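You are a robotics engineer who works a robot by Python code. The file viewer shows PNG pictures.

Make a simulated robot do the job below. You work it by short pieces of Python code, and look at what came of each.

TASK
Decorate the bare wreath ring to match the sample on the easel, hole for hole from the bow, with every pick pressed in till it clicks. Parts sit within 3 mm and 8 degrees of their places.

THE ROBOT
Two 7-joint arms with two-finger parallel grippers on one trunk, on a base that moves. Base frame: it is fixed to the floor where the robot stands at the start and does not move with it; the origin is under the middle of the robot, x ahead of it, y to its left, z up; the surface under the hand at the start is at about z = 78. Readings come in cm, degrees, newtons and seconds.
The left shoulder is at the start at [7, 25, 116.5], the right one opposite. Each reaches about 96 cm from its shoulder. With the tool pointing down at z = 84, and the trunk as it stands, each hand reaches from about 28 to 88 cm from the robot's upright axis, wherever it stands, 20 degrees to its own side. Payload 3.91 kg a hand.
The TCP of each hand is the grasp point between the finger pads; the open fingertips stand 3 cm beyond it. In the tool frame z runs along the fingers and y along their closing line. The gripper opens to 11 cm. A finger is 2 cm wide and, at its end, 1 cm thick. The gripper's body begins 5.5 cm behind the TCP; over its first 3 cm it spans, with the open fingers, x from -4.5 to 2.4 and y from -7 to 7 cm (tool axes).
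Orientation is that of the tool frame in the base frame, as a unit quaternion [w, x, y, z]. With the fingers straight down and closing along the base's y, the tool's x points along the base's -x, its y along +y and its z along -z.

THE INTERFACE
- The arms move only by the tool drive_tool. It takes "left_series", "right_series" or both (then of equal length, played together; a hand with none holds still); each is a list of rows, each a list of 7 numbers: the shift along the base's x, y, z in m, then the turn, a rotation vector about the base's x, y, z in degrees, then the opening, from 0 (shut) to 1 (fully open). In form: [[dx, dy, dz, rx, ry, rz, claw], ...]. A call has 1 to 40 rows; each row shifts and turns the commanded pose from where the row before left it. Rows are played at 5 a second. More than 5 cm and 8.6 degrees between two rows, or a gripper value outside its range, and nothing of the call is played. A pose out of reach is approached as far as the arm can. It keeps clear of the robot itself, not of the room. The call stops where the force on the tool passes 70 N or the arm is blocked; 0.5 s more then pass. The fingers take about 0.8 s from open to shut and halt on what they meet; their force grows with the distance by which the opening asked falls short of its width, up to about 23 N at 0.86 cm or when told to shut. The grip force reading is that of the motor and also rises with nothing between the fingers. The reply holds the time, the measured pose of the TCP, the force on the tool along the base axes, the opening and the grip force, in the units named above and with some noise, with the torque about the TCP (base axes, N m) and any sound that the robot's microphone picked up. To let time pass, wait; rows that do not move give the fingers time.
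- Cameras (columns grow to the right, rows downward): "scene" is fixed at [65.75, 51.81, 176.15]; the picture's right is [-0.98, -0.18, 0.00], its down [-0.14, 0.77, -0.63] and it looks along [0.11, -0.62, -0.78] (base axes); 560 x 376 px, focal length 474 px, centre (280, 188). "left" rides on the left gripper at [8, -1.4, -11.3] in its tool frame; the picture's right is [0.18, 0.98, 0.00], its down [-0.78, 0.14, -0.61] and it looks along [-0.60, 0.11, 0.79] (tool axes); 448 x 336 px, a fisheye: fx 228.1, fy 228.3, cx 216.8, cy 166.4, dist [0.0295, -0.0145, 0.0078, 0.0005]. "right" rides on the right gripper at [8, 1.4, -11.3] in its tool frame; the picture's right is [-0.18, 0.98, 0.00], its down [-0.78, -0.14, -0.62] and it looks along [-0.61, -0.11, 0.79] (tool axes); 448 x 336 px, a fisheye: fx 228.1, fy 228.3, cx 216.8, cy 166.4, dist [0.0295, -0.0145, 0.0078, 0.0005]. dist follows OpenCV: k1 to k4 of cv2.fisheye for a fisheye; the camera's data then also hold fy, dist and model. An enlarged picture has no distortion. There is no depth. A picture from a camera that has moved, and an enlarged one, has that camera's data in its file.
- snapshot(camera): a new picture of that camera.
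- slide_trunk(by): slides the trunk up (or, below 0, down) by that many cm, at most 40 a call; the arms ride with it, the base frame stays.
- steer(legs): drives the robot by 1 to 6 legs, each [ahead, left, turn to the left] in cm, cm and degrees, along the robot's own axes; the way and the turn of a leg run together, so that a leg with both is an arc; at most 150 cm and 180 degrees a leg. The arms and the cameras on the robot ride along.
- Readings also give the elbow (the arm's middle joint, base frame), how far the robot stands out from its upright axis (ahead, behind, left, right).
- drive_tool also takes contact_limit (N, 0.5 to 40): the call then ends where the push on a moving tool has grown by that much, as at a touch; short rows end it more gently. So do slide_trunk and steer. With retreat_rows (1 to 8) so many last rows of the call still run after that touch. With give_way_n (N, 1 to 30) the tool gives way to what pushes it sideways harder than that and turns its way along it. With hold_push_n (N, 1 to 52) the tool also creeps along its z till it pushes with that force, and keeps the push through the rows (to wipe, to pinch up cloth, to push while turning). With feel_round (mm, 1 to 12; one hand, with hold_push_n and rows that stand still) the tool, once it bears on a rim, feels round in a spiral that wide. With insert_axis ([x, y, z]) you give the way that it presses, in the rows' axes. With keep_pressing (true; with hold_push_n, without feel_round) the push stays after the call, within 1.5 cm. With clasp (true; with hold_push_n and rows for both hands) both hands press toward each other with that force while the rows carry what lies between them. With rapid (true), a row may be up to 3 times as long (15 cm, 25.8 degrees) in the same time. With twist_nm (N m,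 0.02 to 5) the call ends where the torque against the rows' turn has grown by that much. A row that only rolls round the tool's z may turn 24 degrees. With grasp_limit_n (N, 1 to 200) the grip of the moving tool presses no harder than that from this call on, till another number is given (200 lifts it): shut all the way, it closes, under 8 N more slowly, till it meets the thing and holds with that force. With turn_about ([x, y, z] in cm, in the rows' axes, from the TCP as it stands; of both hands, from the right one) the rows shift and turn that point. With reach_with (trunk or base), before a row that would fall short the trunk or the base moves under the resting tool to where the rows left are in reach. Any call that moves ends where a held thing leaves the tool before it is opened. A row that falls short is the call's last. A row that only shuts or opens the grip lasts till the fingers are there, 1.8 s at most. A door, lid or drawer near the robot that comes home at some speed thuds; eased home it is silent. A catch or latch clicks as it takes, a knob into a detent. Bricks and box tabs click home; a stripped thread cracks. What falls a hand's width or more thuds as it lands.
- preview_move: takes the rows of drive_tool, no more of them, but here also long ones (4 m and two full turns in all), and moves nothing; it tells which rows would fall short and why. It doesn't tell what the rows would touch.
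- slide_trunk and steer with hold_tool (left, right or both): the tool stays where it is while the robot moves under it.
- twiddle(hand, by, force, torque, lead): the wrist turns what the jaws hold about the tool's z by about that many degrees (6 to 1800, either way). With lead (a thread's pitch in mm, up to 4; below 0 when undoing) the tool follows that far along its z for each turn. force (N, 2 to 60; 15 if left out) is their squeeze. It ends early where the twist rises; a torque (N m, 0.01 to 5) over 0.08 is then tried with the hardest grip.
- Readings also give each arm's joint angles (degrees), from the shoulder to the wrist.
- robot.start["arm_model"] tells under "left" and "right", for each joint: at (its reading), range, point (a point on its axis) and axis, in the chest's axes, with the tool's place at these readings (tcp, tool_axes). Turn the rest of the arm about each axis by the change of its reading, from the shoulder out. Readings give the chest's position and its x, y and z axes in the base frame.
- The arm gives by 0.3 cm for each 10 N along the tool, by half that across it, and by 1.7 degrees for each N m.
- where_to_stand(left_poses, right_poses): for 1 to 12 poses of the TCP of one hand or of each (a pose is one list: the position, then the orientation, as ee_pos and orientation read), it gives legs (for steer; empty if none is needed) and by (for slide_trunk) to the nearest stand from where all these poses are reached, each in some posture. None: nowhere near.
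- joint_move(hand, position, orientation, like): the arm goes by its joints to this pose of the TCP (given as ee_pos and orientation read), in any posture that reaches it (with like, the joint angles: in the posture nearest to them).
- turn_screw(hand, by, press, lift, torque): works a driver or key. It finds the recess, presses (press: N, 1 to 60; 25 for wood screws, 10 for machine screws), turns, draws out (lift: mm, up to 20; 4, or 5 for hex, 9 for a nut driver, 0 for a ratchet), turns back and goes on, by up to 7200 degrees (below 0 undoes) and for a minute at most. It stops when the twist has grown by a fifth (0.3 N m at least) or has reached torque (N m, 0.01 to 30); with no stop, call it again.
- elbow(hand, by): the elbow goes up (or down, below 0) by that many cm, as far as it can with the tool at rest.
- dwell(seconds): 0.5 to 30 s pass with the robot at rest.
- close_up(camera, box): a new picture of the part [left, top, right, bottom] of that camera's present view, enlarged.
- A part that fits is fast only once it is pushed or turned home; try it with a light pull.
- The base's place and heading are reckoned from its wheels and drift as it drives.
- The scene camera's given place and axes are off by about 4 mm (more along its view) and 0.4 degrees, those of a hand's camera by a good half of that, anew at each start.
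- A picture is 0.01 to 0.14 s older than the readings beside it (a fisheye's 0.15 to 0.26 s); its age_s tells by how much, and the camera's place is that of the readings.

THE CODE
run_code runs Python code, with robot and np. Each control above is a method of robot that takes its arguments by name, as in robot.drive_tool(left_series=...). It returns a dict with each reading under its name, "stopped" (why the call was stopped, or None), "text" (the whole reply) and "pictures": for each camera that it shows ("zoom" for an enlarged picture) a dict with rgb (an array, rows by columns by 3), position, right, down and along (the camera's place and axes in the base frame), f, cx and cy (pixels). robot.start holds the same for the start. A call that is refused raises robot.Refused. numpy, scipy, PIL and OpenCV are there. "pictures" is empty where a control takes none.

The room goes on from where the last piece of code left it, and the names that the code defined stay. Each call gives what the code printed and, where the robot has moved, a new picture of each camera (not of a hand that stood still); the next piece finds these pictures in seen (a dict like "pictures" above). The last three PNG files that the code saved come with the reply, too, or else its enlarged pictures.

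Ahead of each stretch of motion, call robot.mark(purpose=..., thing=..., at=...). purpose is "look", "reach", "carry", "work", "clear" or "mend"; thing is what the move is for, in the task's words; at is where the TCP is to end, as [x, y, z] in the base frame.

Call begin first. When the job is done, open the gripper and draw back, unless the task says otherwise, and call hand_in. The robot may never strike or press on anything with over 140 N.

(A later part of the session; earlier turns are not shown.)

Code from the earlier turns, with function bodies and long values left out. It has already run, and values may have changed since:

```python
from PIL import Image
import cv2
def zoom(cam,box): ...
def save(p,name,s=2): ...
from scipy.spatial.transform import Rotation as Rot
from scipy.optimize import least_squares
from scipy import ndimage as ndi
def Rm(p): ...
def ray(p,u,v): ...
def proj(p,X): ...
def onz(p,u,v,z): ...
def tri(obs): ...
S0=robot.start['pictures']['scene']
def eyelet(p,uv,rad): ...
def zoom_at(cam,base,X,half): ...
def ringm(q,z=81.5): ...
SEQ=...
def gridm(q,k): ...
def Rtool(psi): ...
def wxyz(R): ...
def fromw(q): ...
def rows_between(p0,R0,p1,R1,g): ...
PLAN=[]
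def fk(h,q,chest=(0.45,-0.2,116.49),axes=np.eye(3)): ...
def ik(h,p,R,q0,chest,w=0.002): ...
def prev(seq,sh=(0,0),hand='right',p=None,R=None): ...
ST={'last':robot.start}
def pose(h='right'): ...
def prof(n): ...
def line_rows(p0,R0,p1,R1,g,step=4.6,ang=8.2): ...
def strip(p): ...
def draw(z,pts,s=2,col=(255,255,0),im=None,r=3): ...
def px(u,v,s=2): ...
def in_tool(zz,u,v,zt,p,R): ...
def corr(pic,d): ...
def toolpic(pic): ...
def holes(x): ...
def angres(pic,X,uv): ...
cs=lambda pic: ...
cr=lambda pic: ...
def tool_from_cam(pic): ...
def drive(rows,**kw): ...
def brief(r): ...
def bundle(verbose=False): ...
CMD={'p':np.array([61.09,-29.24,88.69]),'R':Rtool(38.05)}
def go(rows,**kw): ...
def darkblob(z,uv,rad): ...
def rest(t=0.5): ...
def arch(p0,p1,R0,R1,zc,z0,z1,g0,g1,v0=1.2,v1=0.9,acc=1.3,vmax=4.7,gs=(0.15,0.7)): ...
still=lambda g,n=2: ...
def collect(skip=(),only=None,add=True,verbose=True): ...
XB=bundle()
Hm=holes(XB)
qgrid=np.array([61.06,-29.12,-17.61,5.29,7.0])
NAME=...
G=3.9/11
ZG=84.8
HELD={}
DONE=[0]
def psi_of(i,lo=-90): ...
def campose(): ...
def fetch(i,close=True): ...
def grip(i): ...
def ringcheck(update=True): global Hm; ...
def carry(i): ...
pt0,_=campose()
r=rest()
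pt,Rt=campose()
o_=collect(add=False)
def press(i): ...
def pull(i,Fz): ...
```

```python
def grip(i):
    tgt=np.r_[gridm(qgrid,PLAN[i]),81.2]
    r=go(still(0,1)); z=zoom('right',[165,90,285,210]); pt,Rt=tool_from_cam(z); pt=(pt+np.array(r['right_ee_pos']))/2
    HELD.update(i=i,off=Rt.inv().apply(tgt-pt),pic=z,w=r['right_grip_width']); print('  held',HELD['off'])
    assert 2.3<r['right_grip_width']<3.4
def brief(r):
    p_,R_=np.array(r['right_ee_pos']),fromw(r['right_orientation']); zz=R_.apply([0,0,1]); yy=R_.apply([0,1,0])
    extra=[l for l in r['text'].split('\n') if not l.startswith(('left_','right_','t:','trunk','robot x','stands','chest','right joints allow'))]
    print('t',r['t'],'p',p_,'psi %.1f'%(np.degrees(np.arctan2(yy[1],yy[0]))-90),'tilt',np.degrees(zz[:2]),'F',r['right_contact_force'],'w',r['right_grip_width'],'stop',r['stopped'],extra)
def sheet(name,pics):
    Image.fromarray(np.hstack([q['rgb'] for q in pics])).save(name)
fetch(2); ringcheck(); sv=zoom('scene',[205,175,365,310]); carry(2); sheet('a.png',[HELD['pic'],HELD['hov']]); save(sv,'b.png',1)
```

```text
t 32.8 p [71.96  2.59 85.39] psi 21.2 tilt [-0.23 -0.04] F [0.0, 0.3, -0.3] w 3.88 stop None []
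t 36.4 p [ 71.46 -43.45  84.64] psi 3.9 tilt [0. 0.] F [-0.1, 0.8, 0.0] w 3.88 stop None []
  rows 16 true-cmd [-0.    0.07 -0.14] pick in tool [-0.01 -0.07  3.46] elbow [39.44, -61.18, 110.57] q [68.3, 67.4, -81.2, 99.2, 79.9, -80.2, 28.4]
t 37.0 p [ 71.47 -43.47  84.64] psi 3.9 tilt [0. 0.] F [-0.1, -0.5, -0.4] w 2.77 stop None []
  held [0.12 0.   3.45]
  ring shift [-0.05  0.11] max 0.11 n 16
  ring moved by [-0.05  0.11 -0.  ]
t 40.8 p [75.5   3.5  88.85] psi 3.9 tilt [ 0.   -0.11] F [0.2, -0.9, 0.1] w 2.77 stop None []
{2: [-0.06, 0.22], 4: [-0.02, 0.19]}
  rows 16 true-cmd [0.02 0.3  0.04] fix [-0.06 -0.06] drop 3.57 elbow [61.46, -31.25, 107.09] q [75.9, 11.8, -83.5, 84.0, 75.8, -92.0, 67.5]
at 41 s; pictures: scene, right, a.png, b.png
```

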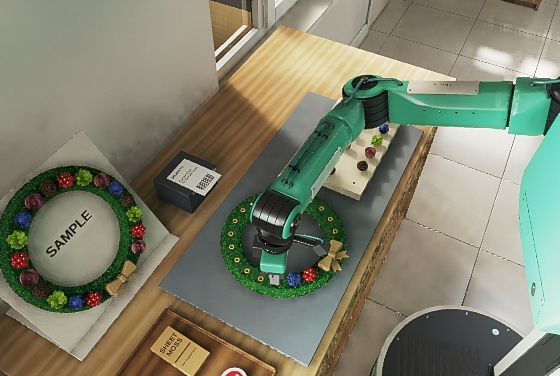

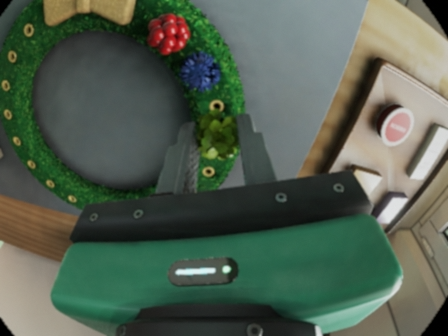

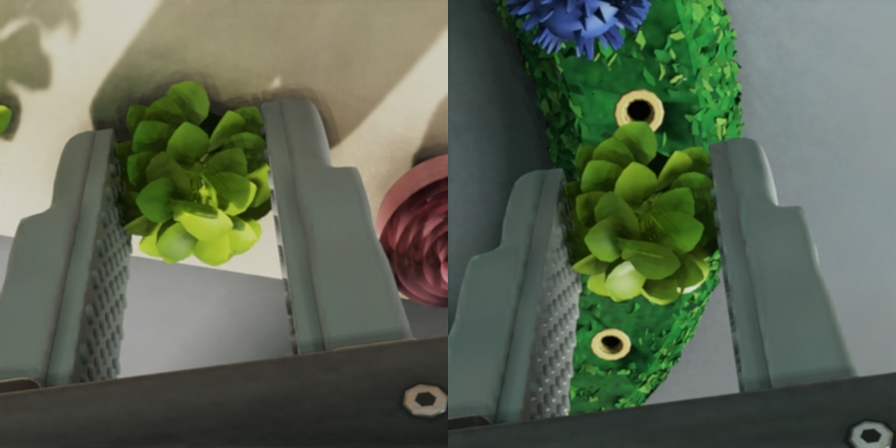

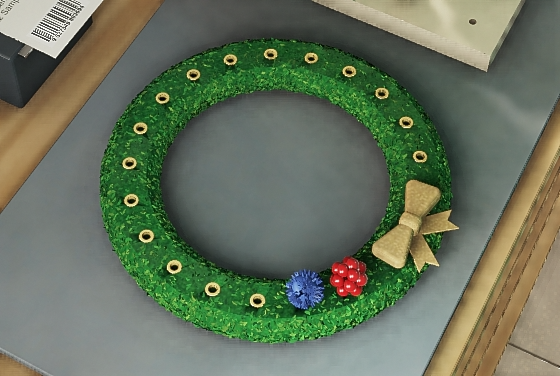

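```python
def blockref():
    """offset of the hand camera's idea of the emptied holes from the grid"""
    base=robot.snapshot(camera='right')['pictures']['right']; out=[]
    for j in DONE:
        X=np.r_[gridm(qgrid,PLAN[j]),81.2]
        if (Rm(base)@(X-base['position']))[2]<3 or np.linalg.norm(X-base['position'])>24: continue
        u,v=proj(cr(base),X)
        if not(30<u<418 and 22<v<105): continue
        z=zoom('right',[int(u)-20,int(v)-20,int(u)+20,int(v)+20]); zc=cr(z); dep=(Rm(z)@(X-z['position']))[2]; dpx=0.68*z['f']/dep
        res=darkblob(z,proj(zc,X),dpx*1.15)
        if res is None or abs(res[1]/dpx-1)>0.25: continue
        d=(onz(zc,*res[0],81.2)-X)[:2]
        if np.abs(d).max()<0.45: out.append(d)
    return np.array(out)
def grip(i):
    tgt=np.r_[gridm(qgrid,PLAN[i]),81.2]
    r=go(still(0,1)); z=zoom('right',[165,90,285,210]); pt,Rt=tool_from_cam(z); d=blockref()
    o1=Rt.inv().apply(tgt-pt); o2=Rt.inv().apply(tgt-np.array(r['right_ee_pos'])); off=(o1+o2)/2; o3=None
    if len(d): o3=Rt.inv().apply(tgt+np.r_[np.median(d,0),0]-pt); off[:2]=(0.3*off+0.7*o3)[:2]
    HELD.update(i=i,off=off,pic=z,w=r['right_grip_width']); print('  held',off,'cam',o1,'reading',o2,'by holes',o3,len(d))
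    assert 2.3<r['right_grip_width']<3.4
def step(i):
    fetch(i); ringcheck(); sv=zoom('scene',[205,175,365,310]); carry(i); sheet('a.png',[HELD['pic'],HELD['hov']]); save(sv,'b.png',1)
HELD['fix']=np.array([-0.12,-0.06]); press(2); step(3)
```

```text
t 42.9 p [75.44  3.41 85.31] psi 3.9 tilt [0. 0.] F [-0.4, -1.1, 8.1] w 2.77 stop None ['heard: snap']
t 43.8 p [75.63  3.32 85.45] psi 3.7 tilt [-0.12  0.23] F [-0.1, -0.2, -1.4] w 2.77 stop None []
  pull 0.55 [-0.13, 0.15, -1.91]
t 44.4 p [75.51  3.36 85.62] psi 3.7 tilt [-0.24  0.22] F [0.6, -1.2, 0.1] w 3.91 stop None []
t 47.6 p [ 67.81 -31.23  84.78] psi -13.4 tilt [-0.2   0.25] F [0.1, -0.4, 0.4] w 3.91 stop None []
  rows 14 true-cmd [0.02 0.1  0.06] pick in tool [-0.02 -0.11  3.66] elbow [43.1, -58.48, 108.32] q [66.0, 60.1, -80.1, 111.3, 75.0, -83.9, 64.6]
t 48.2 p [ 67.81 -31.24  84.83] psi -13.4 tilt [-0.2   0.25] F [0.7, -1.0, 0.3] w 2.82 stop None []
  held [-0.04 -0.08  3.67] cam [-0.03 -0.09  3.7 ] reading [ 0.06 -0.02  3.63] by holes [-0.06 -0.1   3.7 ] 1
  ring shift [0.07 0.01] max 0.14 n 15
  ring moved by [ 0.08  0.03 -0.27]
t 51.3 p [79.29  2.95 88.86] psi -13.4 tilt [-0.2   0.25] F [-1.2, 0.2, 0.2] w 2.82 stop None []
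{3: [0.02, 0.26], 5: [-0.0, 0.26]}
  rows 13 true-cmd [0.07 0.15 0.06] fix [-0.04  0.1 ] drop 3.37 elbow [61.43, -30.12, 107.1] q [76.1, 10.2, -81.9, 76.4, 75.5, -91.9, 78.6]
at 51 s; pictures: scene, right, a.png, b.png
```

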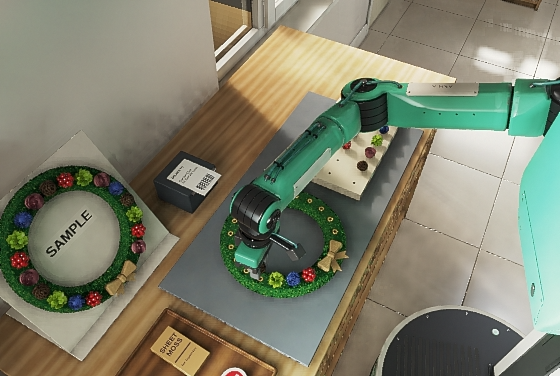

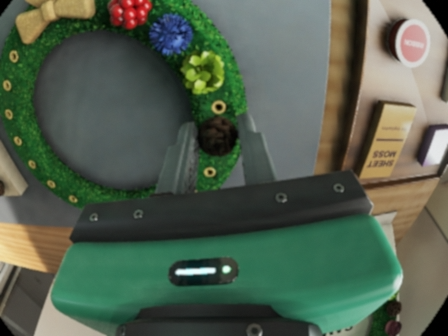

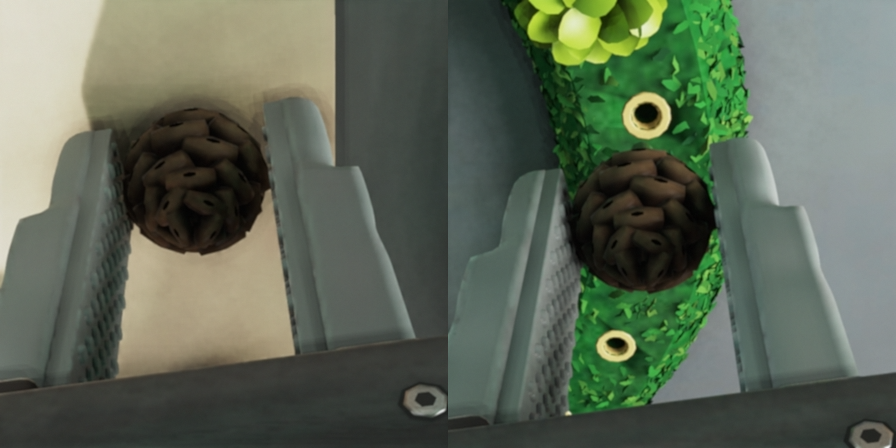

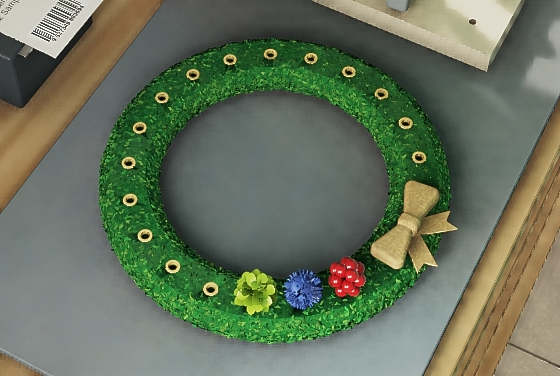

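```python
def pull(i,Fz):
    up=float(np.clip(Fz,2,12))*0.03+0.19
    r=go([[0,0,up/100,0,0,0,0]]+still(0,3)); F=r['right_mean force']; print('  pull',round(up,2),F)
    assert F[2]<-0.9,'no hold felt'
    DONE.append(i)
press(3); step(4)
```

```text
t 53.4 p [79.14  3.18 85.3 ] psi -13.4 tilt [-0.2   0.25] F [0.2, -3.0, 6.0] w 2.82 stop None ['heard: snap']
t 54.3 p [79.19  3.22 85.59] psi -13.4 tilt [-0.17  0.48] F [0.0, 0.6, -2.8] w 2.82 stop None []
  pull 0.37 [-0.25, 0.04, -2.04]
t 55.0 p [79.26  3.27 85.66] psi -13.6 tilt [0. 0.] F [-0.2, -0.7, 0.2] w 3.93 stop None []
t 58.5 p [ 72.89 -38.34  84.82] psi -30.5 tilt [-0.11  0.03] F [1.3, -0.3, 0.2] w 3.93 stop None []
  rows 15 true-cmd [0.   0.3  0.05] pick in tool [-0.16 -0.27  3.65] elbow [42.11, -59.19, 108.94] q [67.6, 61.7, -79.3, 99.6, 78.1, -82.7, 68.2]
t 59.0 p [ 72.89 -38.31  84.83] psi -30.5 tilt [-0.11  0.03] F [0.0, -0.1, 0.2] w 2.82 stop None []
  held [-0.08 -0.21  3.65] cam [-0.18 -0.29  3.66] reading [ 0.02 -0.12  3.63] by holes None 0
  ring shift [-0.01  0.22] max 0.24 n 14
  ring moved by [-0.02  0.22  0.09]
t 63.1 p [82.53  1.84 88.71] psi -30.5 tilt [-0.14 -0.08] F [0.4, 0.0, 0.7] w 2.77 stop None []
{4: [0.16, 0.02], 6: [0.13, 0.03]}
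  rows 15 true-cmd [ 0.15  0.02 -0.02] fix [ 0.03 -0.01] drop 3.32 elbow [61.79, -29.06, 107.53] q [76.4, 9.1, -80.9, 69.7, 75.0, -91.5, 89.8]
at 63 s; pictures: scene, right, a.png, b.png
```

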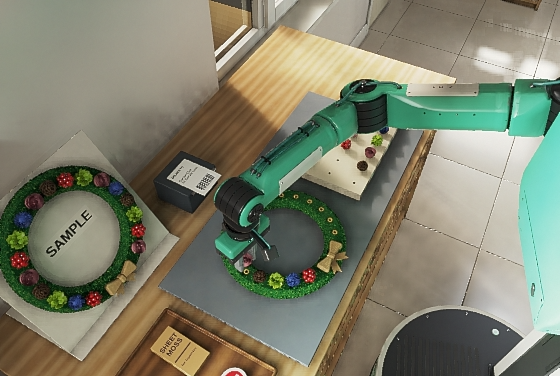

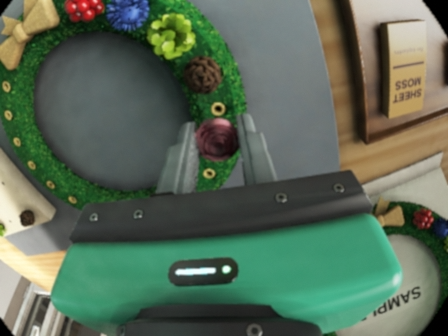

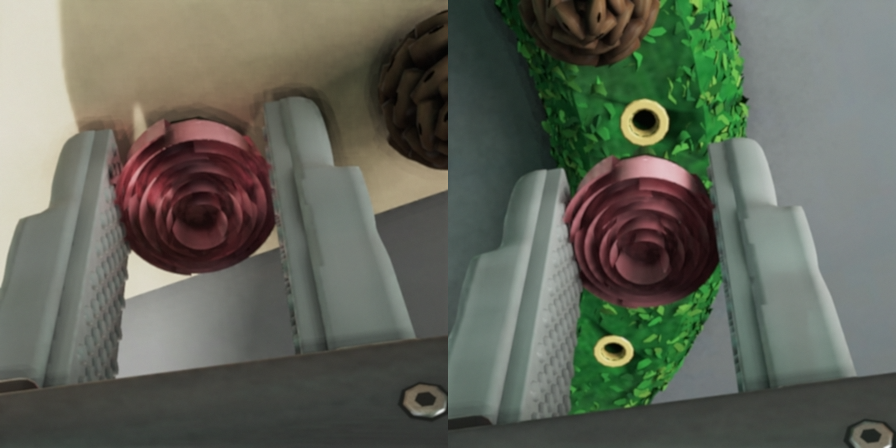

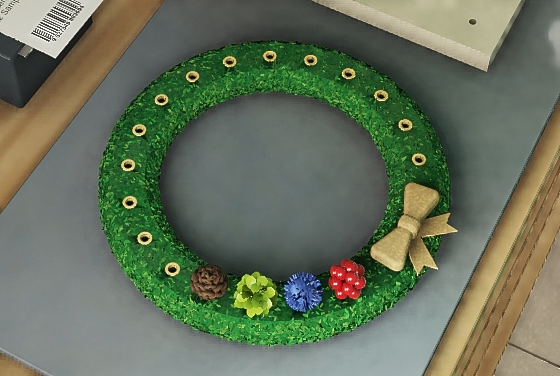

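```python
press(4); step(5)
```

```text
t 65.2 p [82.59  2.04 85.48] psi -30.5 tilt [-0.22  0.06] F [-1.2, -0.3, 6.5] w 2.77 stop None ['heard: snap']
t 66.1 p [82.65  1.94 85.61] psi -30.4 tilt [-0.19  0.17] F [-0.1, 0.8, -1.8] w 2.77 stop None []
  pull 0.39 [-0.77, -0.5, -1.59]
t 66.7 p [82.68  1.93 85.72] psi -30.4 tilt [-0.33  0.09] F [0.6, 0.6, 0.5] w 3.88 stop None []
t 71.0 p [ 64.63 -41.23  84.89] psi -47.5 tilt [-0.05 -0.1 ] F [-0.2, 0.2, -0.2] w 3.88 stop None []
  rows 16 true-cmd [0.05 0.34 0.1 ] pick in tool [-0.22 -0.27  3.7 ] elbow [35.18, -63.15, 111.04] q [65.4, 73.7, -80.4, 112.6, 78.0, -79.6, 87.1]
t 71.6 p [ 64.63 -41.25  84.91] psi -47.5 tilt [-0.15 -0.06] F [-0.1, -0.1, 0.1] w 2.83 stop None []
  held [-0.08 -0.22  3.71] cam [-0.21 -0.24  3.71] reading [ 0.01 -0.11  3.71] by holes [-0.06 -0.24  3.71] 2
  ring shift [ 0.1  -0.02] max 0.17 n 13
  ring moved by [ 0.13  0.   -0.33]
t 75.9 p [85.76 -0.48 88.83] psi -47.5 tilt [-0.05 -0.1 ] F [0.9, -0.2, 0.6] w 2.83 stop None []
{7: [0.16, 0.09]}
  rows 16 true-cmd [0.29 0.33 0.08] fix [-0.28 -0.32] drop 3.35 elbow [62.05, -29.28, 108.1] q [77.1, 9.1, -80.2, 63.9, 75.0, -91.1, 101.3]
at 76 s; pictures: scene, right, a.png, b.png
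```

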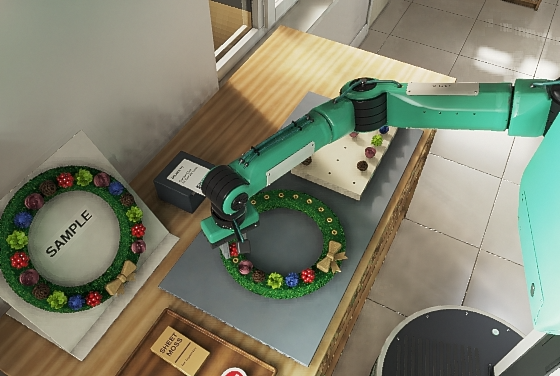

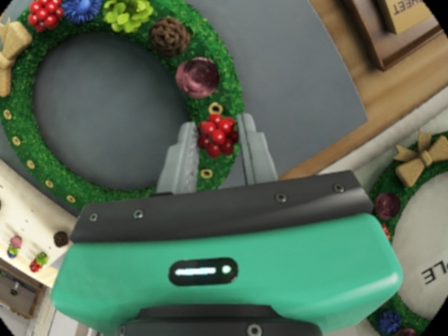

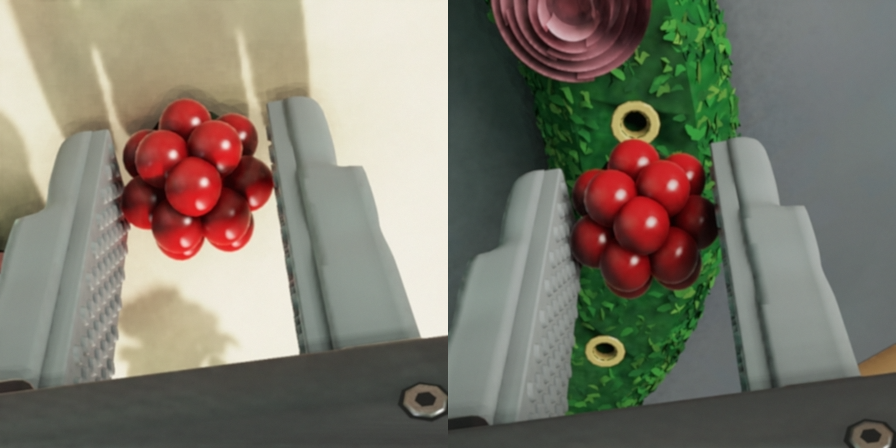

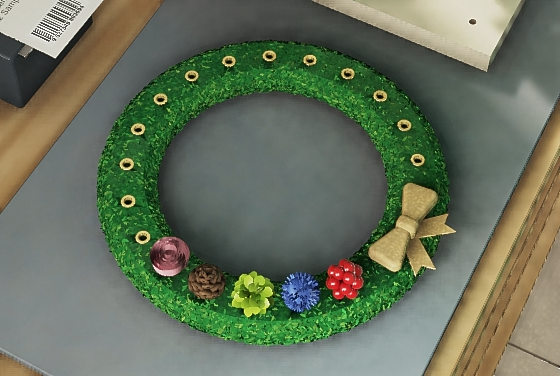

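```python
def eyelet(p,uv,rad):
    im=p['rgb'].astype(float); u,v=uv
    yy,xx=np.mgrid[:im.shape[0],:im.shape[1]]
    win=(xx-u)**2+(yy-v)**2<rad**2
    R=im[...,0]; ok=(R>im[...,1]*0.95)&(im[...,1]>0.68*R)
    if (win&ok).sum()<20: return None
    hi=np.percentile(np.where(ok,R,0)[win],95); lo=np.percentile(R[win],25)
    m=ndi.binary_opening((R>(hi+lo)/2)&win&ok); m=ndi.binary_closing(m,iterations=1)
    lab,n=ndi.label(m)
    if n==0: return None
    k=np.argmax(ndi.sum(m,lab,range(1,n+1)))+1
    hull=cv2.convexHull(np.argwhere(lab==k)[:,::-1].astype(np.float32)); M=cv2.moments(hull)
    if M['m00']<10 or len(hull)<5: return None
    return np.array([M['m10']/M['m00'],M['m01']/M['m00']]),cv2.fitEllipse(hull)[1]
def aim(i):
    o=HELD['off']
    o_=collect(add=False,only=[j for j in range(18) if j not in DONE and abs(j-i)<=3])
    z=zoom('right',[165,80,285,200]); pt,Rt=tool_from_cam(z); HELD['hov']=z
    H=o_[i] if i in o_ else Hm[i]+(np.mean([o_[j]-Hm[j] for j in o_],0) if o_ else 0)
    zt=(pt[2]+ST['last']['right_ee_pos'][2])/2
    stem=pt+Rt.apply([o[0],0,5.0]); HELD['fix']=(H-stem)[:2]; HELD['drop']=zt-(Hm[i][2]+o[2]+0.06); HELD['direct']=i in o_
    print('  true-cmd',pt-CMD['p'],'fix',HELD['fix'],'drop',round(HELD['drop'],2),'direct',i in o_)
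    assert np.abs(HELD['fix']).max()<0.6
def carry(i):
    Rp=Rtool(psi_of(i)); o=HELD['off']; tgt=Hm[i]-Rp.apply([o[0],0,0])*[1,1,0]; tgt[2]=88.8
    robot.mark(purpose='carry',thing=NAME[SEQ[i]],at=[float(tgt[0]),float(tgt[1]),85.4])
    rows=arch(CMD['p'],tgt,CMD['R'],Rp,91.6,88.4,89.3,0,0,v0=0.9)
    r=go(rows+still(0,2)); assert r['stopped'] is None and abs(r['right_grip_width']-HELD['w'])<0.15
    print('  rows',len(rows),'elbow',r['right_elbow'],'q',r['right_joint angles']); aim(i)
def resync(g=0.6):
    m=(campose()[0]+np.array(ST['last']['right_ee_pos']))/2; CMD['p']=CMD['p']+g*(m-CMD['p'])
def fetch(i,close=True):
    k=PLAN[i]; tgt=np.r_[gridm(qgrid,k),ZG]
    robot.mark(purpose='clear',thing=NAME[SEQ[i-1]],at=[float(x) for x in CMD['p']+[0,0,3]])
    r=go(still(G,1))
    assert r['stopped'] is None and r['right_grip_width']>3.5
    resync()
    robot.mark(purpose='reach',thing=NAME[SEQ[i]],at=[float(x) for x in tgt])
    rows=arch(CMD['p'],tgt,CMD['R'],Rtool(psi_of(i)),90.8,88.1,88.0,G,G,v1=0.6)
    r=go(rows+still(G,1)); assert r['stopped'] is None
    pt,Rt=campose(); pt=(pt+np.array(r['right_ee_pos']))/2; off=Rt.inv().apply(np.r_[tgt[:2],81.2]-pt); print('  rows',len(rows),'true-cmd',pt-CMD['p'],'pick in tool',off,'elbow',r['right_elbow'],'q',r['right_joint angles'])
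    assert np.abs(off[:2]).max()<0.45 and abs(off[2]-3.6)<0.4 and np.linalg.norm(r['right_contact_force'])<4
    resync(0.4)
    if close: grip(i)
aim(5); print(onz(cr(HELD['hov']),188,122,Hm[5][2])-Hm[5]); sheet('a.png',[HELD['hov']])
```

```text
{5: [0.16, 0.13], 7: [0.16, 0.09]}
  true-cmd [0.29 0.33 0.08] fix [-0.13 -0.19] drop 3.3 direct True
[0.16 0.17 0.  ]
at 76 s; pictures: a.png
```

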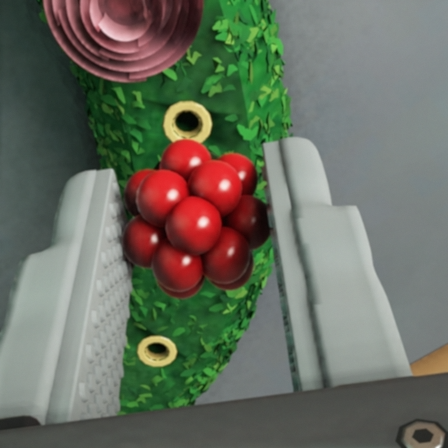

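```python
press(5); step(6)
```

```text
t 78.1 p [85.67 -0.71 85.47] psi -47.6 tilt [0.15 0.06] F [1.1, -0.6, 6.5] w 2.82 stop None ['heard: snap']
t 79.0 p [85.57 -0.56 85.52] psi -47.5 tilt [0.15 0.06] F [-0.1, 0.3, -2.4] w 2.82 stop None []
  pull 0.39 [0.63, 0.62, -1.21]
t 79.6 p [85.43 -0.67 85.55] psi -47.5 tilt [0.15 0.06] F [-1.4, 0.4, 0.8] w 3.93 stop None []
t 84.2 p [ 56.24 -44.2   84.69] psi -64.9 tilt [-0.13  0.22] F [-0.4, -0.9, -0.5] w 3.93 stop None []
  rows 18 true-cmd [-0.02  0.09 -0.12] pick in tool [-0.11 -0.02  3.48] elbow [27.01, -64.69, 114.64] q [57.2, 86.4, -77.7, 123.1, 77.0, -74.0, 103.3]
t 84.8 p [ 56.25 -44.08  84.74] psi -64.9 tilt [-0.23  0.28] F [-0.8, 0.9, 0.0] w 2.79 stop None []
  held [-0.2  -0.11  3.54] cam [-0.29 -0.12  3.55] reading [-0.17 -0.06  3.54] by holes [-0.18 -0.11  3.55] 2
  ring shift [-0.19 -0.16] max 0.21 n 12
  ring moved by [-0.18 -0.15 -0.14]
t 89.3 p [87.47 -3.98 88.81] psi -64.9 tilt [-0.19  0.12] F [-0.4, 0.1, 0.7] w 2.79 stop None []
  rows 17 elbow [61.65, -30.91, 107.64] q [76.5, 11.6, -78.5, 62.4, 74.3, -91.2, 114.3]
{6: [-0.14, 0.12], 8: [-0.17, 0.18]}
  true-cmd [-0.08 -0.11 -0.06] fix [-0.04  0.22] drop 3.39 direct True
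at 89 s; pictures: scene, right, a.png, b.png
```

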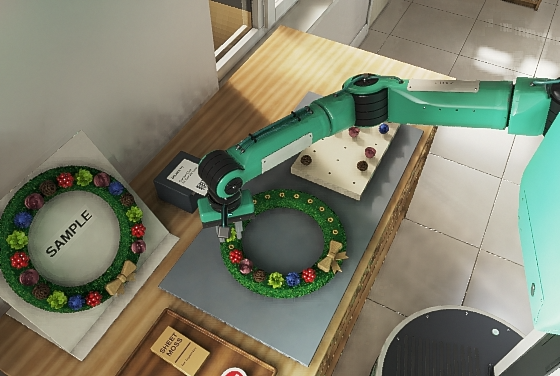

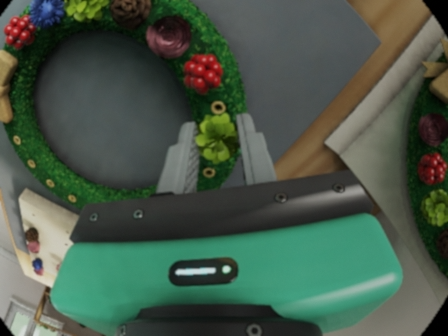

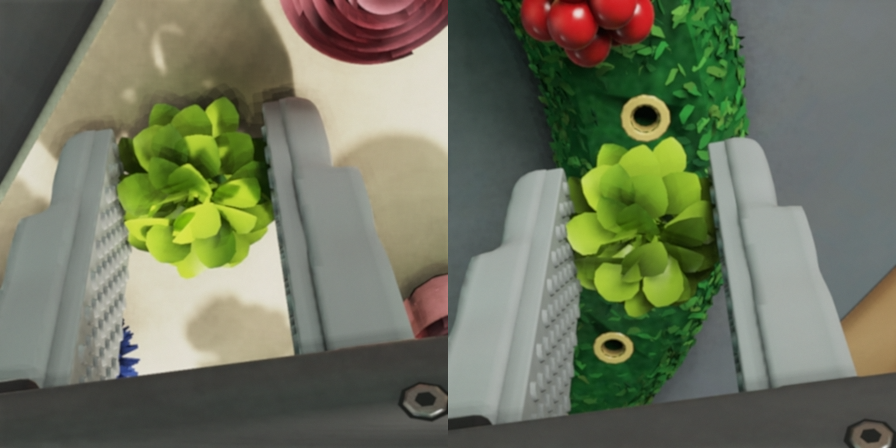

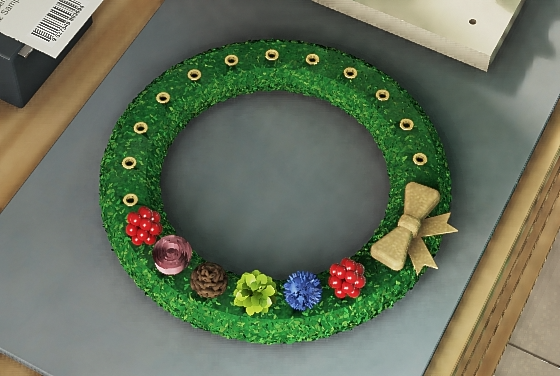

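```python
press(6)
def preview_trip(idx):
    p,R=CMD['p'].copy(),CMD['R']; rows=[]
    for i in idx:
        Rp=Rtool(psi_of(i)); g=gridm(qgrid,PLAN[i])
        for t,Rn in ((np.r_[p[:2],90.8],R),(np.r_[g,90.8],Rp),(np.r_[g,84.8],Rp),(np.r_[g,91.6],Rp),(np.r_[Hm[i][:2],91.6],Rp),(np.r_[Hm[i][:2],85.4],Rp)):
            rows.append([float(x) for x in rows_between(p,R,t,Rn,0.4)]); p,R=t,Rn
    return robot.preview_move(right_series=rows)['text']
for idx in ([7],[7,8],[7,8,9],[13,14],[17]): print(idx,preview_trip(idx))
```

```text
t 91.5 p [87.54 -3.62 85.34] psi -64.8 tilt [-0.1   0.06] F [-1.2, -0.7, 3.9] w 2.79 stop None ['heard: snap']
t 92.4 p [87.56 -3.66 85.35] psi -64.8 tilt [-0.1   0.06] F [-0.6, -0.2, -1.1] w 2.79 stop None []
  pull 0.31 [-0.47, 0.38, -1.12]
[7] every row is in reach
[7, 8] every row is in reach
[7, 8, 9] every row is in reach
[13, 14] every row is in reach
[17] every row is in reach
at 92 s; pictures: scene, right
```

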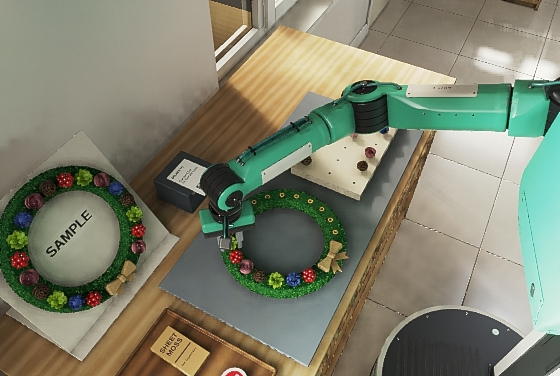

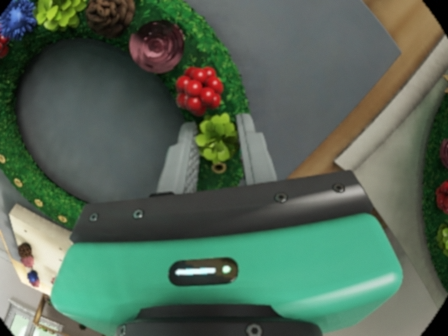

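```python
def pull(i,Fz):
    up=float(np.clip(Fz,2,12))*0.03+0.22
    r=go([[0,0,up/100,0,0,0,0]]+still(0,3)); F=r['right_mean force']; print('  pull',round(up,2),F)
    assert F[2]<-0.8,'no hold felt'
    DONE.append(i)
def psi_of(i,lo=-90): return float(np.clip((XB[15]-360/21*i-90-lo)%180+lo,-75,75))
step(7)
```

```text
t 93.0 p [87.49 -3.58 85.34] psi -64.8 tilt [-0.16 -0.04] F [0.0, 0.9, -0.8] w 3.88 stop None []
t 98.0 p [ 54.73 -49.26  84.73] psi -74.9 tilt [-0.16 -0.02] F [0.6, -0.3, -0.1] w 3.88 stop None []
  rows 18 true-cmd [ 0.11  0.18 -0.07] pick in tool [-0.15 -0.14  3.53] elbow [23.79, -64.87, 116.8] q [54.5, 92.2, -77.1, 120.5, 79.1, -70.1, 105.5]
t 98.5 p [ 54.69 -49.23  84.77] psi -74.9 tilt [-0.16 -0.02] F [-0.1, 0.0, 0.2] w 2.82 stop None []
  held [-0.19 -0.09  3.57] cam [-0.32 -0.18  3.57] reading [-0.05 -0.03  3.57] by holes [-0.2  -0.09  3.57] 3
  ring shift [0.01 0.04] max 0.06 n 11
t 103.1 p [88.55 -7.41 88.68] psi -74.9 tilt [-0.07 -0.09] F [0.1, 0.0, 0.0] w 2.84 stop None []
  rows 17 elbow [61.32, -32.83, 107.4] q [75.8, 14.3, -77.0, 62.4, 73.4, -91.6, 121.4]
{7: [-0.05, 0.19]}
  true-cmd [-0.05  0.22 -0.07] fix [ 0.01 -0.02] drop 3.29 direct True
at 103 s; pictures: scene, right, a.png, b.png
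```

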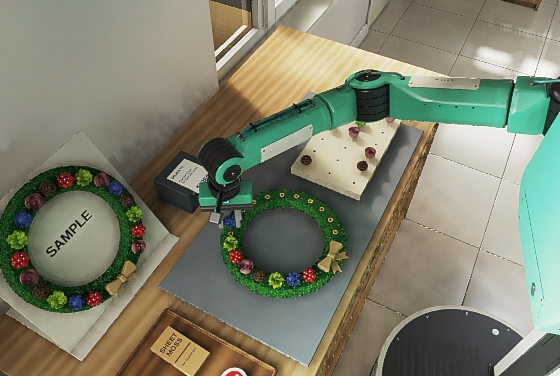

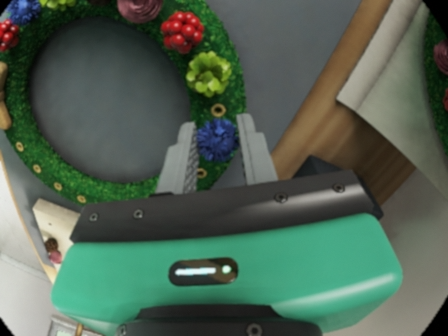

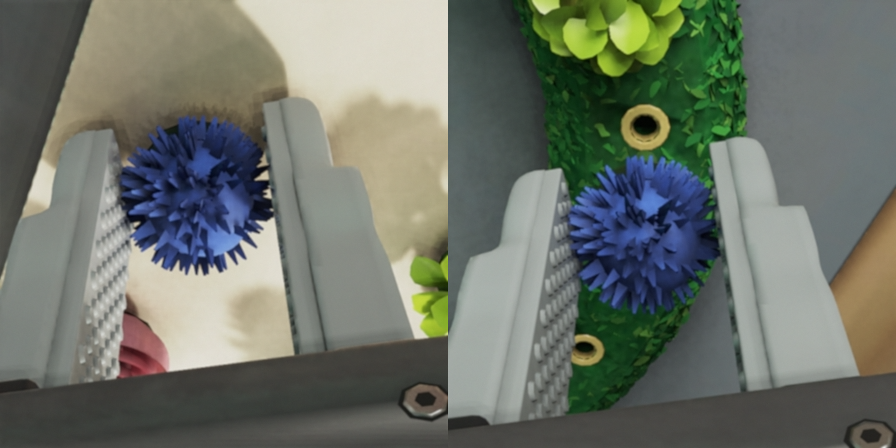

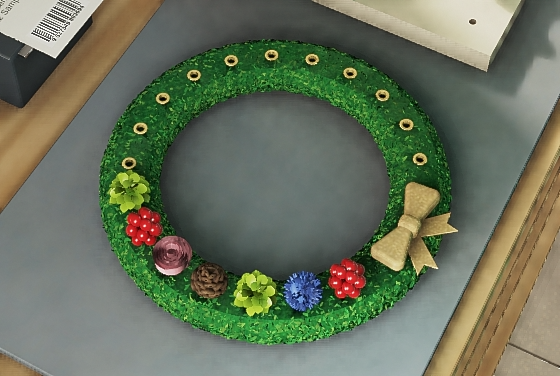

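```python
press(7); step(8)
```

```text
t 105.3 p [88.63 -7.33 85.4 ] psi -74.9 tilt [-0.07 -0.09] F [-0.5, 1.9, 2.0] w 2.84 stop None ['heard: snap']
t 106.1 p [88.64 -7.51 85.53] psi -75.0 tilt [ 0.09 -0.07] F [-0.7, -0.8, -2.9] w 2.84 stop None []
  pull 0.28 [-0.8, -0.08, -1.88]
t 106.9 p [88.61 -7.46 85.58] psi -75.0 tilt [ 0.02 -0.16] F [-0.2, -0.1, -0.1] w 3.92 stop None []
t 112.3 p [ 57.88 -39.44  84.68] psi 74.7 tilt [-0.09 -0.07] F [-0.2, -0.5, 0.2] w 3.92 stop None []
  rows 23 true-cmd [ 0.05 -0.25 -0.  ] pick in tool [-0.24  0.1   3.59] elbow [31.17, -64.14, 113.05] q [64.4, 79.7, -84.2, 124.2, 75.0, -76.8, -28.4]
t 112.9 p [ 57.87 -39.45  84.81] psi 75.1 tilt [-0.2 -0.3] F [-0.3, 0.2, -0.2] w 2.83 stop None []
  held [-0.11  0.    3.59] cam [-0.11  0.04  3.56] reading [-0.25  0.07  3.61] by holes [-0.08 -0.02  3.57] 1
  ring shift [-0.02 -0.12] max 0.22 n 10
  ring moved by [ 0.04 -0.11 -0.44]
t 117.0 p [ 88.51 -11.48  88.89] psi 75.1 tilt [-0.2 -0.3] F [0.4, 0.5, -0.6] w 2.83 stop None []
  rows 15 elbow [60.9, -36.28, 109.72] q [79.3, 19.6, -83.5, 65.2, 79.6, -88.4, -29.8]
{8: [0.18, 0.01], 9: [0.16, -0.01], 10: [0.14, -0.02]}
  true-cmd [0.03 0.05 0.26] fix [ 0.17 -0.02] drop 3.55 direct True
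at 117 s; pictures: scene, right, a.png, b.png
```

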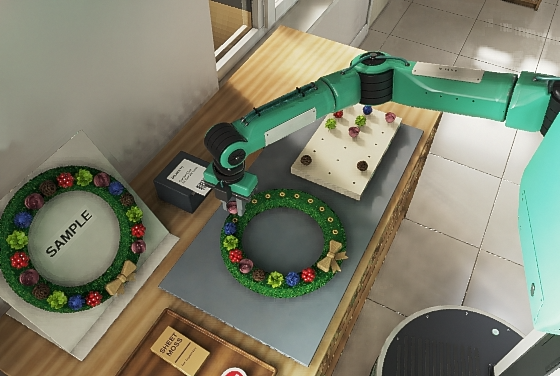

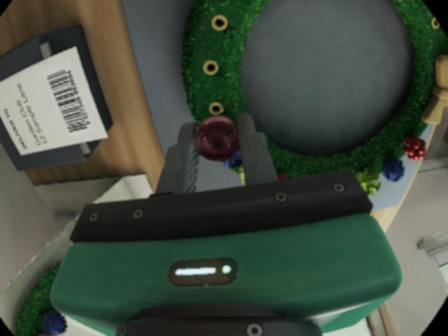

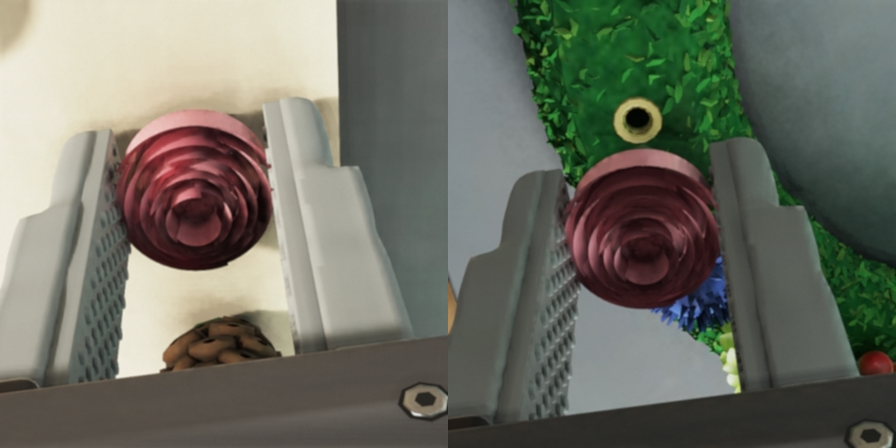

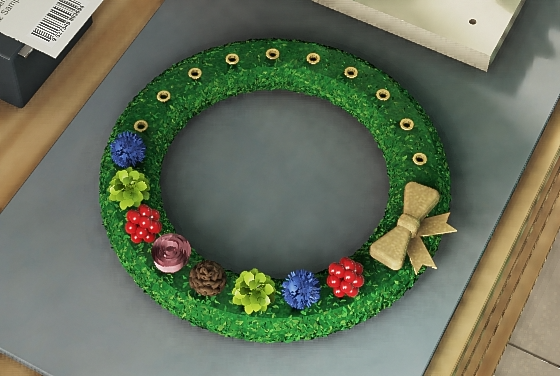

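```python
press(8); step(9)
```

```text
t 119.1 p [ 88.6  -11.35  85.3 ] psi 75.1 tilt [-0.11 -0.23] F [-0.4, -0.2, 7.0] w 2.83 stop None ['heard: snap']
t 119.9 p [ 88.6  -11.35  85.3 ] psi 75.1 tilt [-0.2 -0.3] F [-1.3, 1.2, -0.1] w 2.83 stop None []
  pull 0.43 [-1.39, 0.16, 0.54]
Traceback (most recent call last):
  File "code49", line 2, in <module>
    press(8); step(9)
    ~~~~~^^^
  File "code39", line 10, in press
    pull(i,Fz)
    ~~~~^^^^^^
  File "code47", line 5, in pull
    assert F[2]<-0.8,'no hold felt'
           ^^^^^^^^^
AssertionError: no hold felt
at 120 s; pictures: scene, right
```

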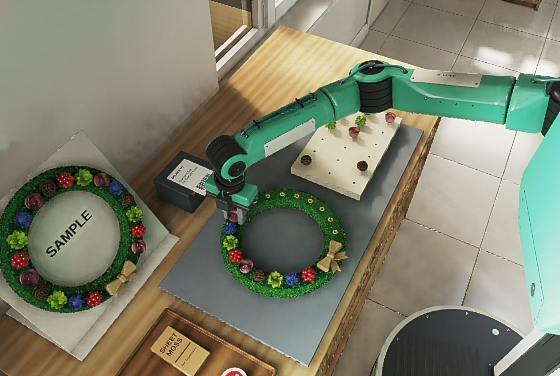

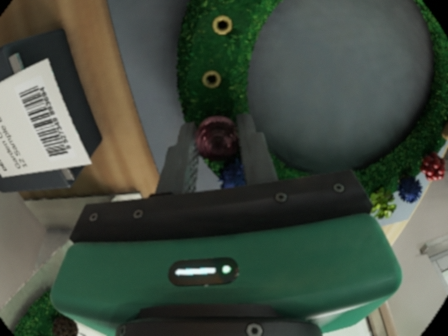

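```python
def pull(i,Fz,up=None):
    if up is None: up=float(np.clip(Fz,2,12))*0.038+0.22
    r=go([[0,0,up/100,0,0,0,0]]+still(0,3)); F=r['right_mean force']; print('  pull',round(up,2),F)
    if F[2]>-0.9:
        r=go([[0,0,0.0018,0,0,0,0]]+still(0,3)); F=r['right_mean force']; print('  pull more',F)
    assert F[2]<-0.9,'no hold felt'
    DONE.append(i)
pull(8,0,up=0.2); step(9)
```

```text
t 120.8 p [ 88.65 -11.54  85.43] psi 75.0 tilt [ 0.14 -0.18] F [-0.7, 0.2, -2.9] w 2.83 stop None []
  pull 0.2 [-0.66, 0.07, -1.95]
t 121.4 p [ 88.61 -11.34  85.69] psi 75.0 tilt [ 0.21 -0.27] F [0.5, 0.4, 0.1] w 3.94 stop None []
t 124.7 p [ 74.35 -33.34  84.77] psi 63.6 tilt [-0.07 -0.32] F [0.0, 0.4, 0.3] w 3.94 stop None []
  rows 12 true-cmd [-0.02 -0.03  0.  ] pick in tool [-0.05  0.    3.6 ] elbow [45.88, -56.8, 108.54] q [70.1, 55.7, -82.0, 98.6, 77.5, -83.4, -20.8]
t 125.3 p [ 74.36 -33.34  84.79] psi 63.6 tilt [-0.07 -0.32] F [-0.5, 0.5, -0.6] w 2.81 stop None []
  held [-0.07 -0.08  3.62] cam [-0.08  0.06  3.65] reading [-0.03 -0.05  3.59] by holes [-0.08 -0.11  3.65] 4
  ring shift [ 0.12 -0.08] max 0.12 n 9
  ring moved by [ 0.12 -0.08 -0.06]
t 128.6 p [ 87.34 -15.11  88.67] psi 63.6 tilt [-0.07 -0.32] F [-0.4, 0.5, 0.3] w 2.81 stop None []
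  rows 11 elbow [59.6, -39.65, 109.1] q [78.0, 24.7, -82.0, 70.0, 78.6, -89.1, -18.9]
{9: [0.1, -0.01], 10: [0.09, -0.0], 11: [0.08, 0.0]}
  true-cmd [0.05 0.04 0.02] fix [ 0.06 -0.02] drop 3.28 direct True
at 129 s; pictures: scene, right, a.png, b.png
```

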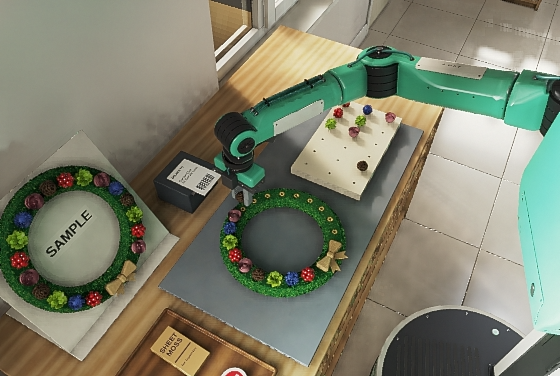

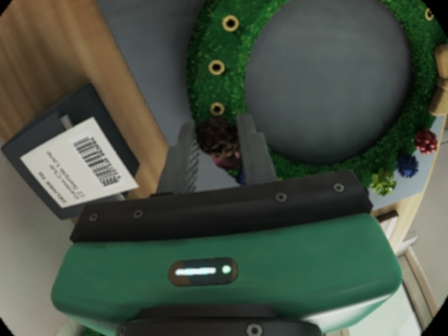

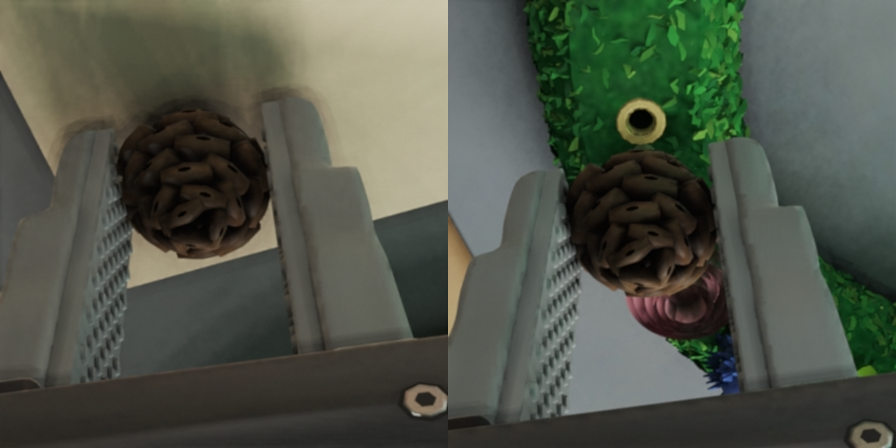

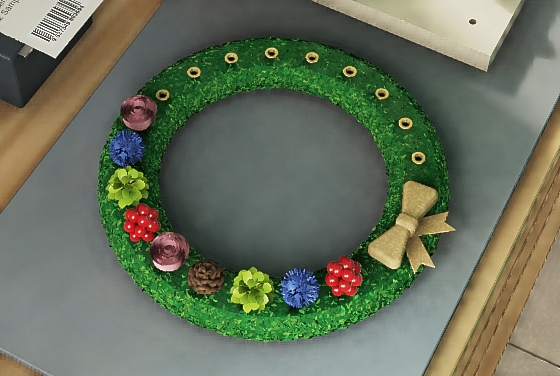

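```python
press(9); step(10)
```

```text
t 130.8 p [ 87.43 -15.06  85.43] psi 63.8 tilt [ 0.06 -0.1 ] F [1.1, 2.3, 3.6] w 2.81 stop None ['heard: snap']
t 131.7 p [ 87.38 -15.34  85.27] psi 63.8 tilt [ 0.3  -0.49] F [0.0, -0.1, -2.3] w 2.81 stop None []
  pull 0.36 [0.18, 0.11, -2.32]
t 132.5 p [ 87.39 -15.15  85.59] psi 63.7 tilt [ 0.16 -0.04] F [-0.1, 0.1, 0.3] w 3.87 stop None []
t 136.8 p [ 68.13 -53.31  84.83] psi 46.9 tilt [0.11 0.05] F [0.8, 0.5, -0.3] w 3.87 stop None []
  rows 16 true-cmd [ 0.03  0.24 -0.01] pick in tool [ 0.2  -0.15  3.59] elbow [33.14, -63.88, 112.16] q [65.3, 76.9, -79.5, 96.1, 83.0, -76.9, -27.3]
t 137.4 p [ 68.13 -53.36  84.83] psi 46.9 tilt [-0.05  0.11] F [-0.1, -1.1, -1.1] w 2.83 stop None []
  held [ 0.13 -0.25  3.59] cam [ 0.11 -0.21  3.56] reading [ 0.2  -0.02  3.63] by holes [ 0.11 -0.3   3.56] 2
  ring shift [-0.04 -0.18] max 0.24 n 8
  ring moved by [ 0.01 -0.19 -0.28]
t 141.4 p [ 85.15 -18.25  88.89] psi 46.9 tilt [0.11 0.05] F [-0.2, 0.2, -0.5] w 2.83 stop None []
  rows 14 elbow [57.7, -43.62, 109.39] q [77.8, 30.5, -82.2, 77.0, 79.3, -88.9, -0.9]
{10: [0.14, -0.01], 11: [0.13, -0.02], 12: [0.13, -0.01]}
  true-cmd [0.04 0.07 0.17] fix [ 0.1  -0.07] drop 3.5 direct True
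at 141 s; pictures: scene, right, a.png, b.png
```

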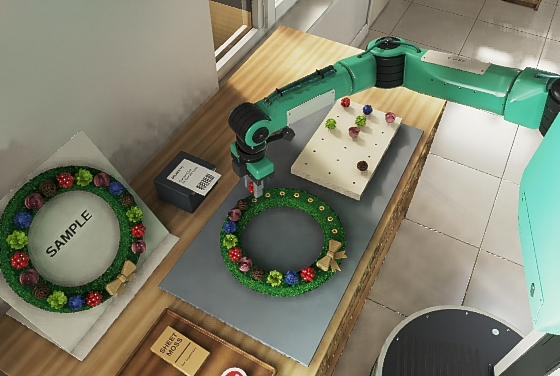

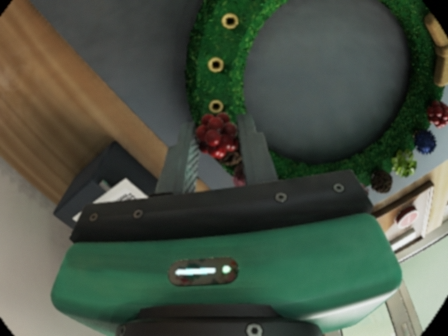

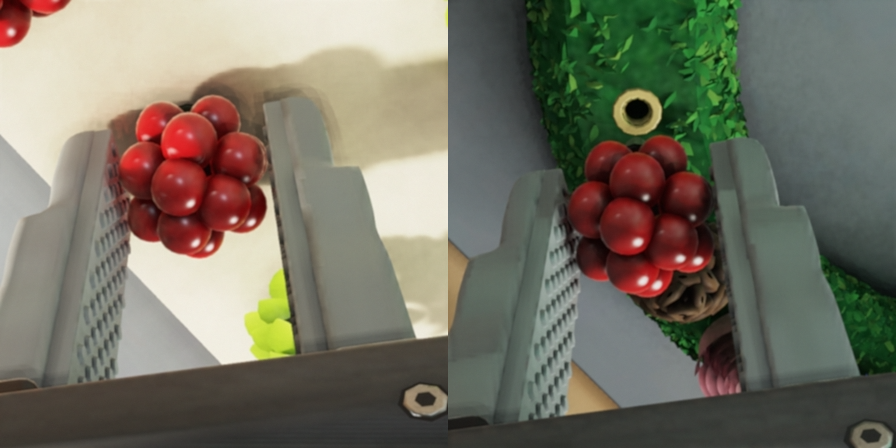

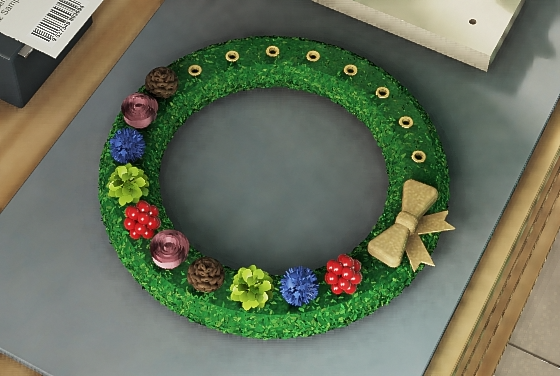

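```python
def blockcheck(extra=()):
    out={}
    for j in list(DONE)+list(extra):
        X=np.r_[gridm(qgrid,PLAN[j]),81.2]; z=zoom_at('scene',cs(S0),X,(46,31)); zc=cs(z)
        res=darkblob(z,proj(zc,X),17)
        if res is None or not 11<res[1]<16.5: continue
        out[PLAN[j]]=(onz(zc,*res[0],81.2)-X)[:2]
    print({k:v.round(2).tolist() for k,v in out.items()}); return out
bo=blockcheck([10]); save(zoom('scene',[280,85,410,205]),'a.png')
```

```text
{(0, 0): [0.01, -0.01], (1, 1): [-0.01, 0.01], (2, 2): [-0.02, 0.03], (0, 1): [-0.01, 0.0], (1, 2): [-0.03, 0.02], (2, 1): [-0.01, 0.01], (3, 0): [0.03, 0.02], (4, 0): [0.03, 0.03], (2, 0): [0.02, -0.01], (0, 2): [-0.04, 0.01], (4, 2): [-0.0, 0.04]}
at 141 s; pictures: a.png
```

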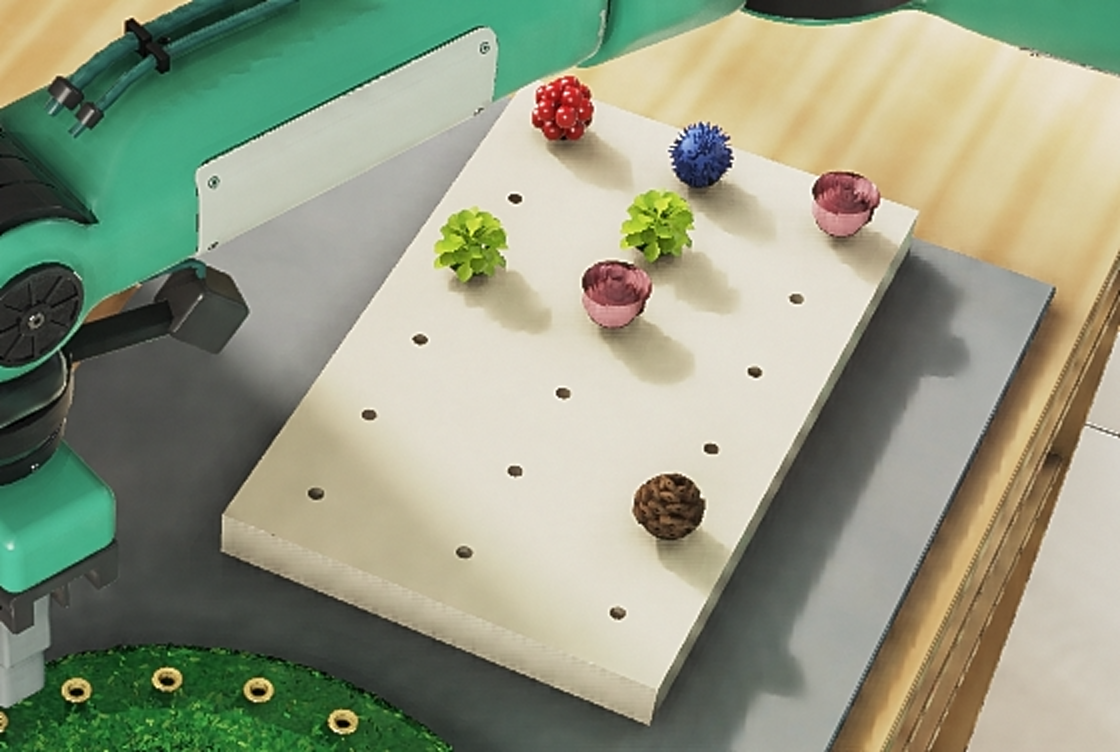

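```python
press(10); step(11)
```

```text
t 143.4 p [ 85.41 -18.28  85.4 ] psi 46.8 tilt [-0.2   0.16] F [-1.1, 2.2, 6.8] w 2.82 stop None ['heard: snap']
t 144.3 p [ 85.49 -18.46  85.38] psi 46.9 tilt [-0.2   0.16] F [-0.6, 0.8, -1.3] w 2.82 stop None []
  pull 0.48 [-0.66, 0.74, -0.77]
t 145.2 p [ 85.42 -18.37  85.55] psi 46.9 tilt [-0.11 -0.05] F [1.2, -0.4, -0.6] w 2.82 stop None []
  pull more [0.32, -0.32, -1.13]
t 145.8 p [ 85.46 -18.07  85.63] psi 46.9 tilt [-0.26  0.01] F [0.0, 0.3, 0.3] w 3.91 stop None []
t 149.8 p [ 69.7  -48.54  84.68] psi 29.7 tilt [-0.11 -0.03] F [0.4, 0.3, -0.1] w 3.91 stop None []
  rows 14 true-cmd [ 0.09 -0.01 -0.08] pick in tool [0.06 0.06 3.52] elbow [36.06, -62.52, 111.46] q [65.8, 72.5, -79.0, 98.0, 81.0, -78.9, -3.9]
t 150.7 p [ 69.68 -48.49  84.71] psi 29.7 tilt [-0.11 -0.03] F [0.5, -0.6, 0.3] w 2.75 stop None []
  held [-0.02 -0.05  3.55] cam [ 0.07 -0.03  3.59] reading [0.05 0.05 3.51] by holes [-0.06 -0.08  3.59] 2
  ring shift [ 0.05 -0.19] max 0.24 n 7
  ring moved by [ 0.1  -0.21 -0.29]
t 154.4 p [ 82.   -20.61  88.87] psi 29.7 tilt [-0.22 -0.06] F [0.9, 0.0, 0.3] w 2.75 stop None []
  rows 12 elbow [55.64, -46.83, 108.51] q [75.5, 36.3, -80.6, 85.1, 78.3, -89.8, 18.3]
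{12: [0.13, -0.03], 13: [0.15, -0.02]}
  true-cmd [-0.21 -0.02 -0.03] fix [0.36 0.  ] drop 3.43 direct False
at 154 s; pictures: scene, right, a.png, b.png
```

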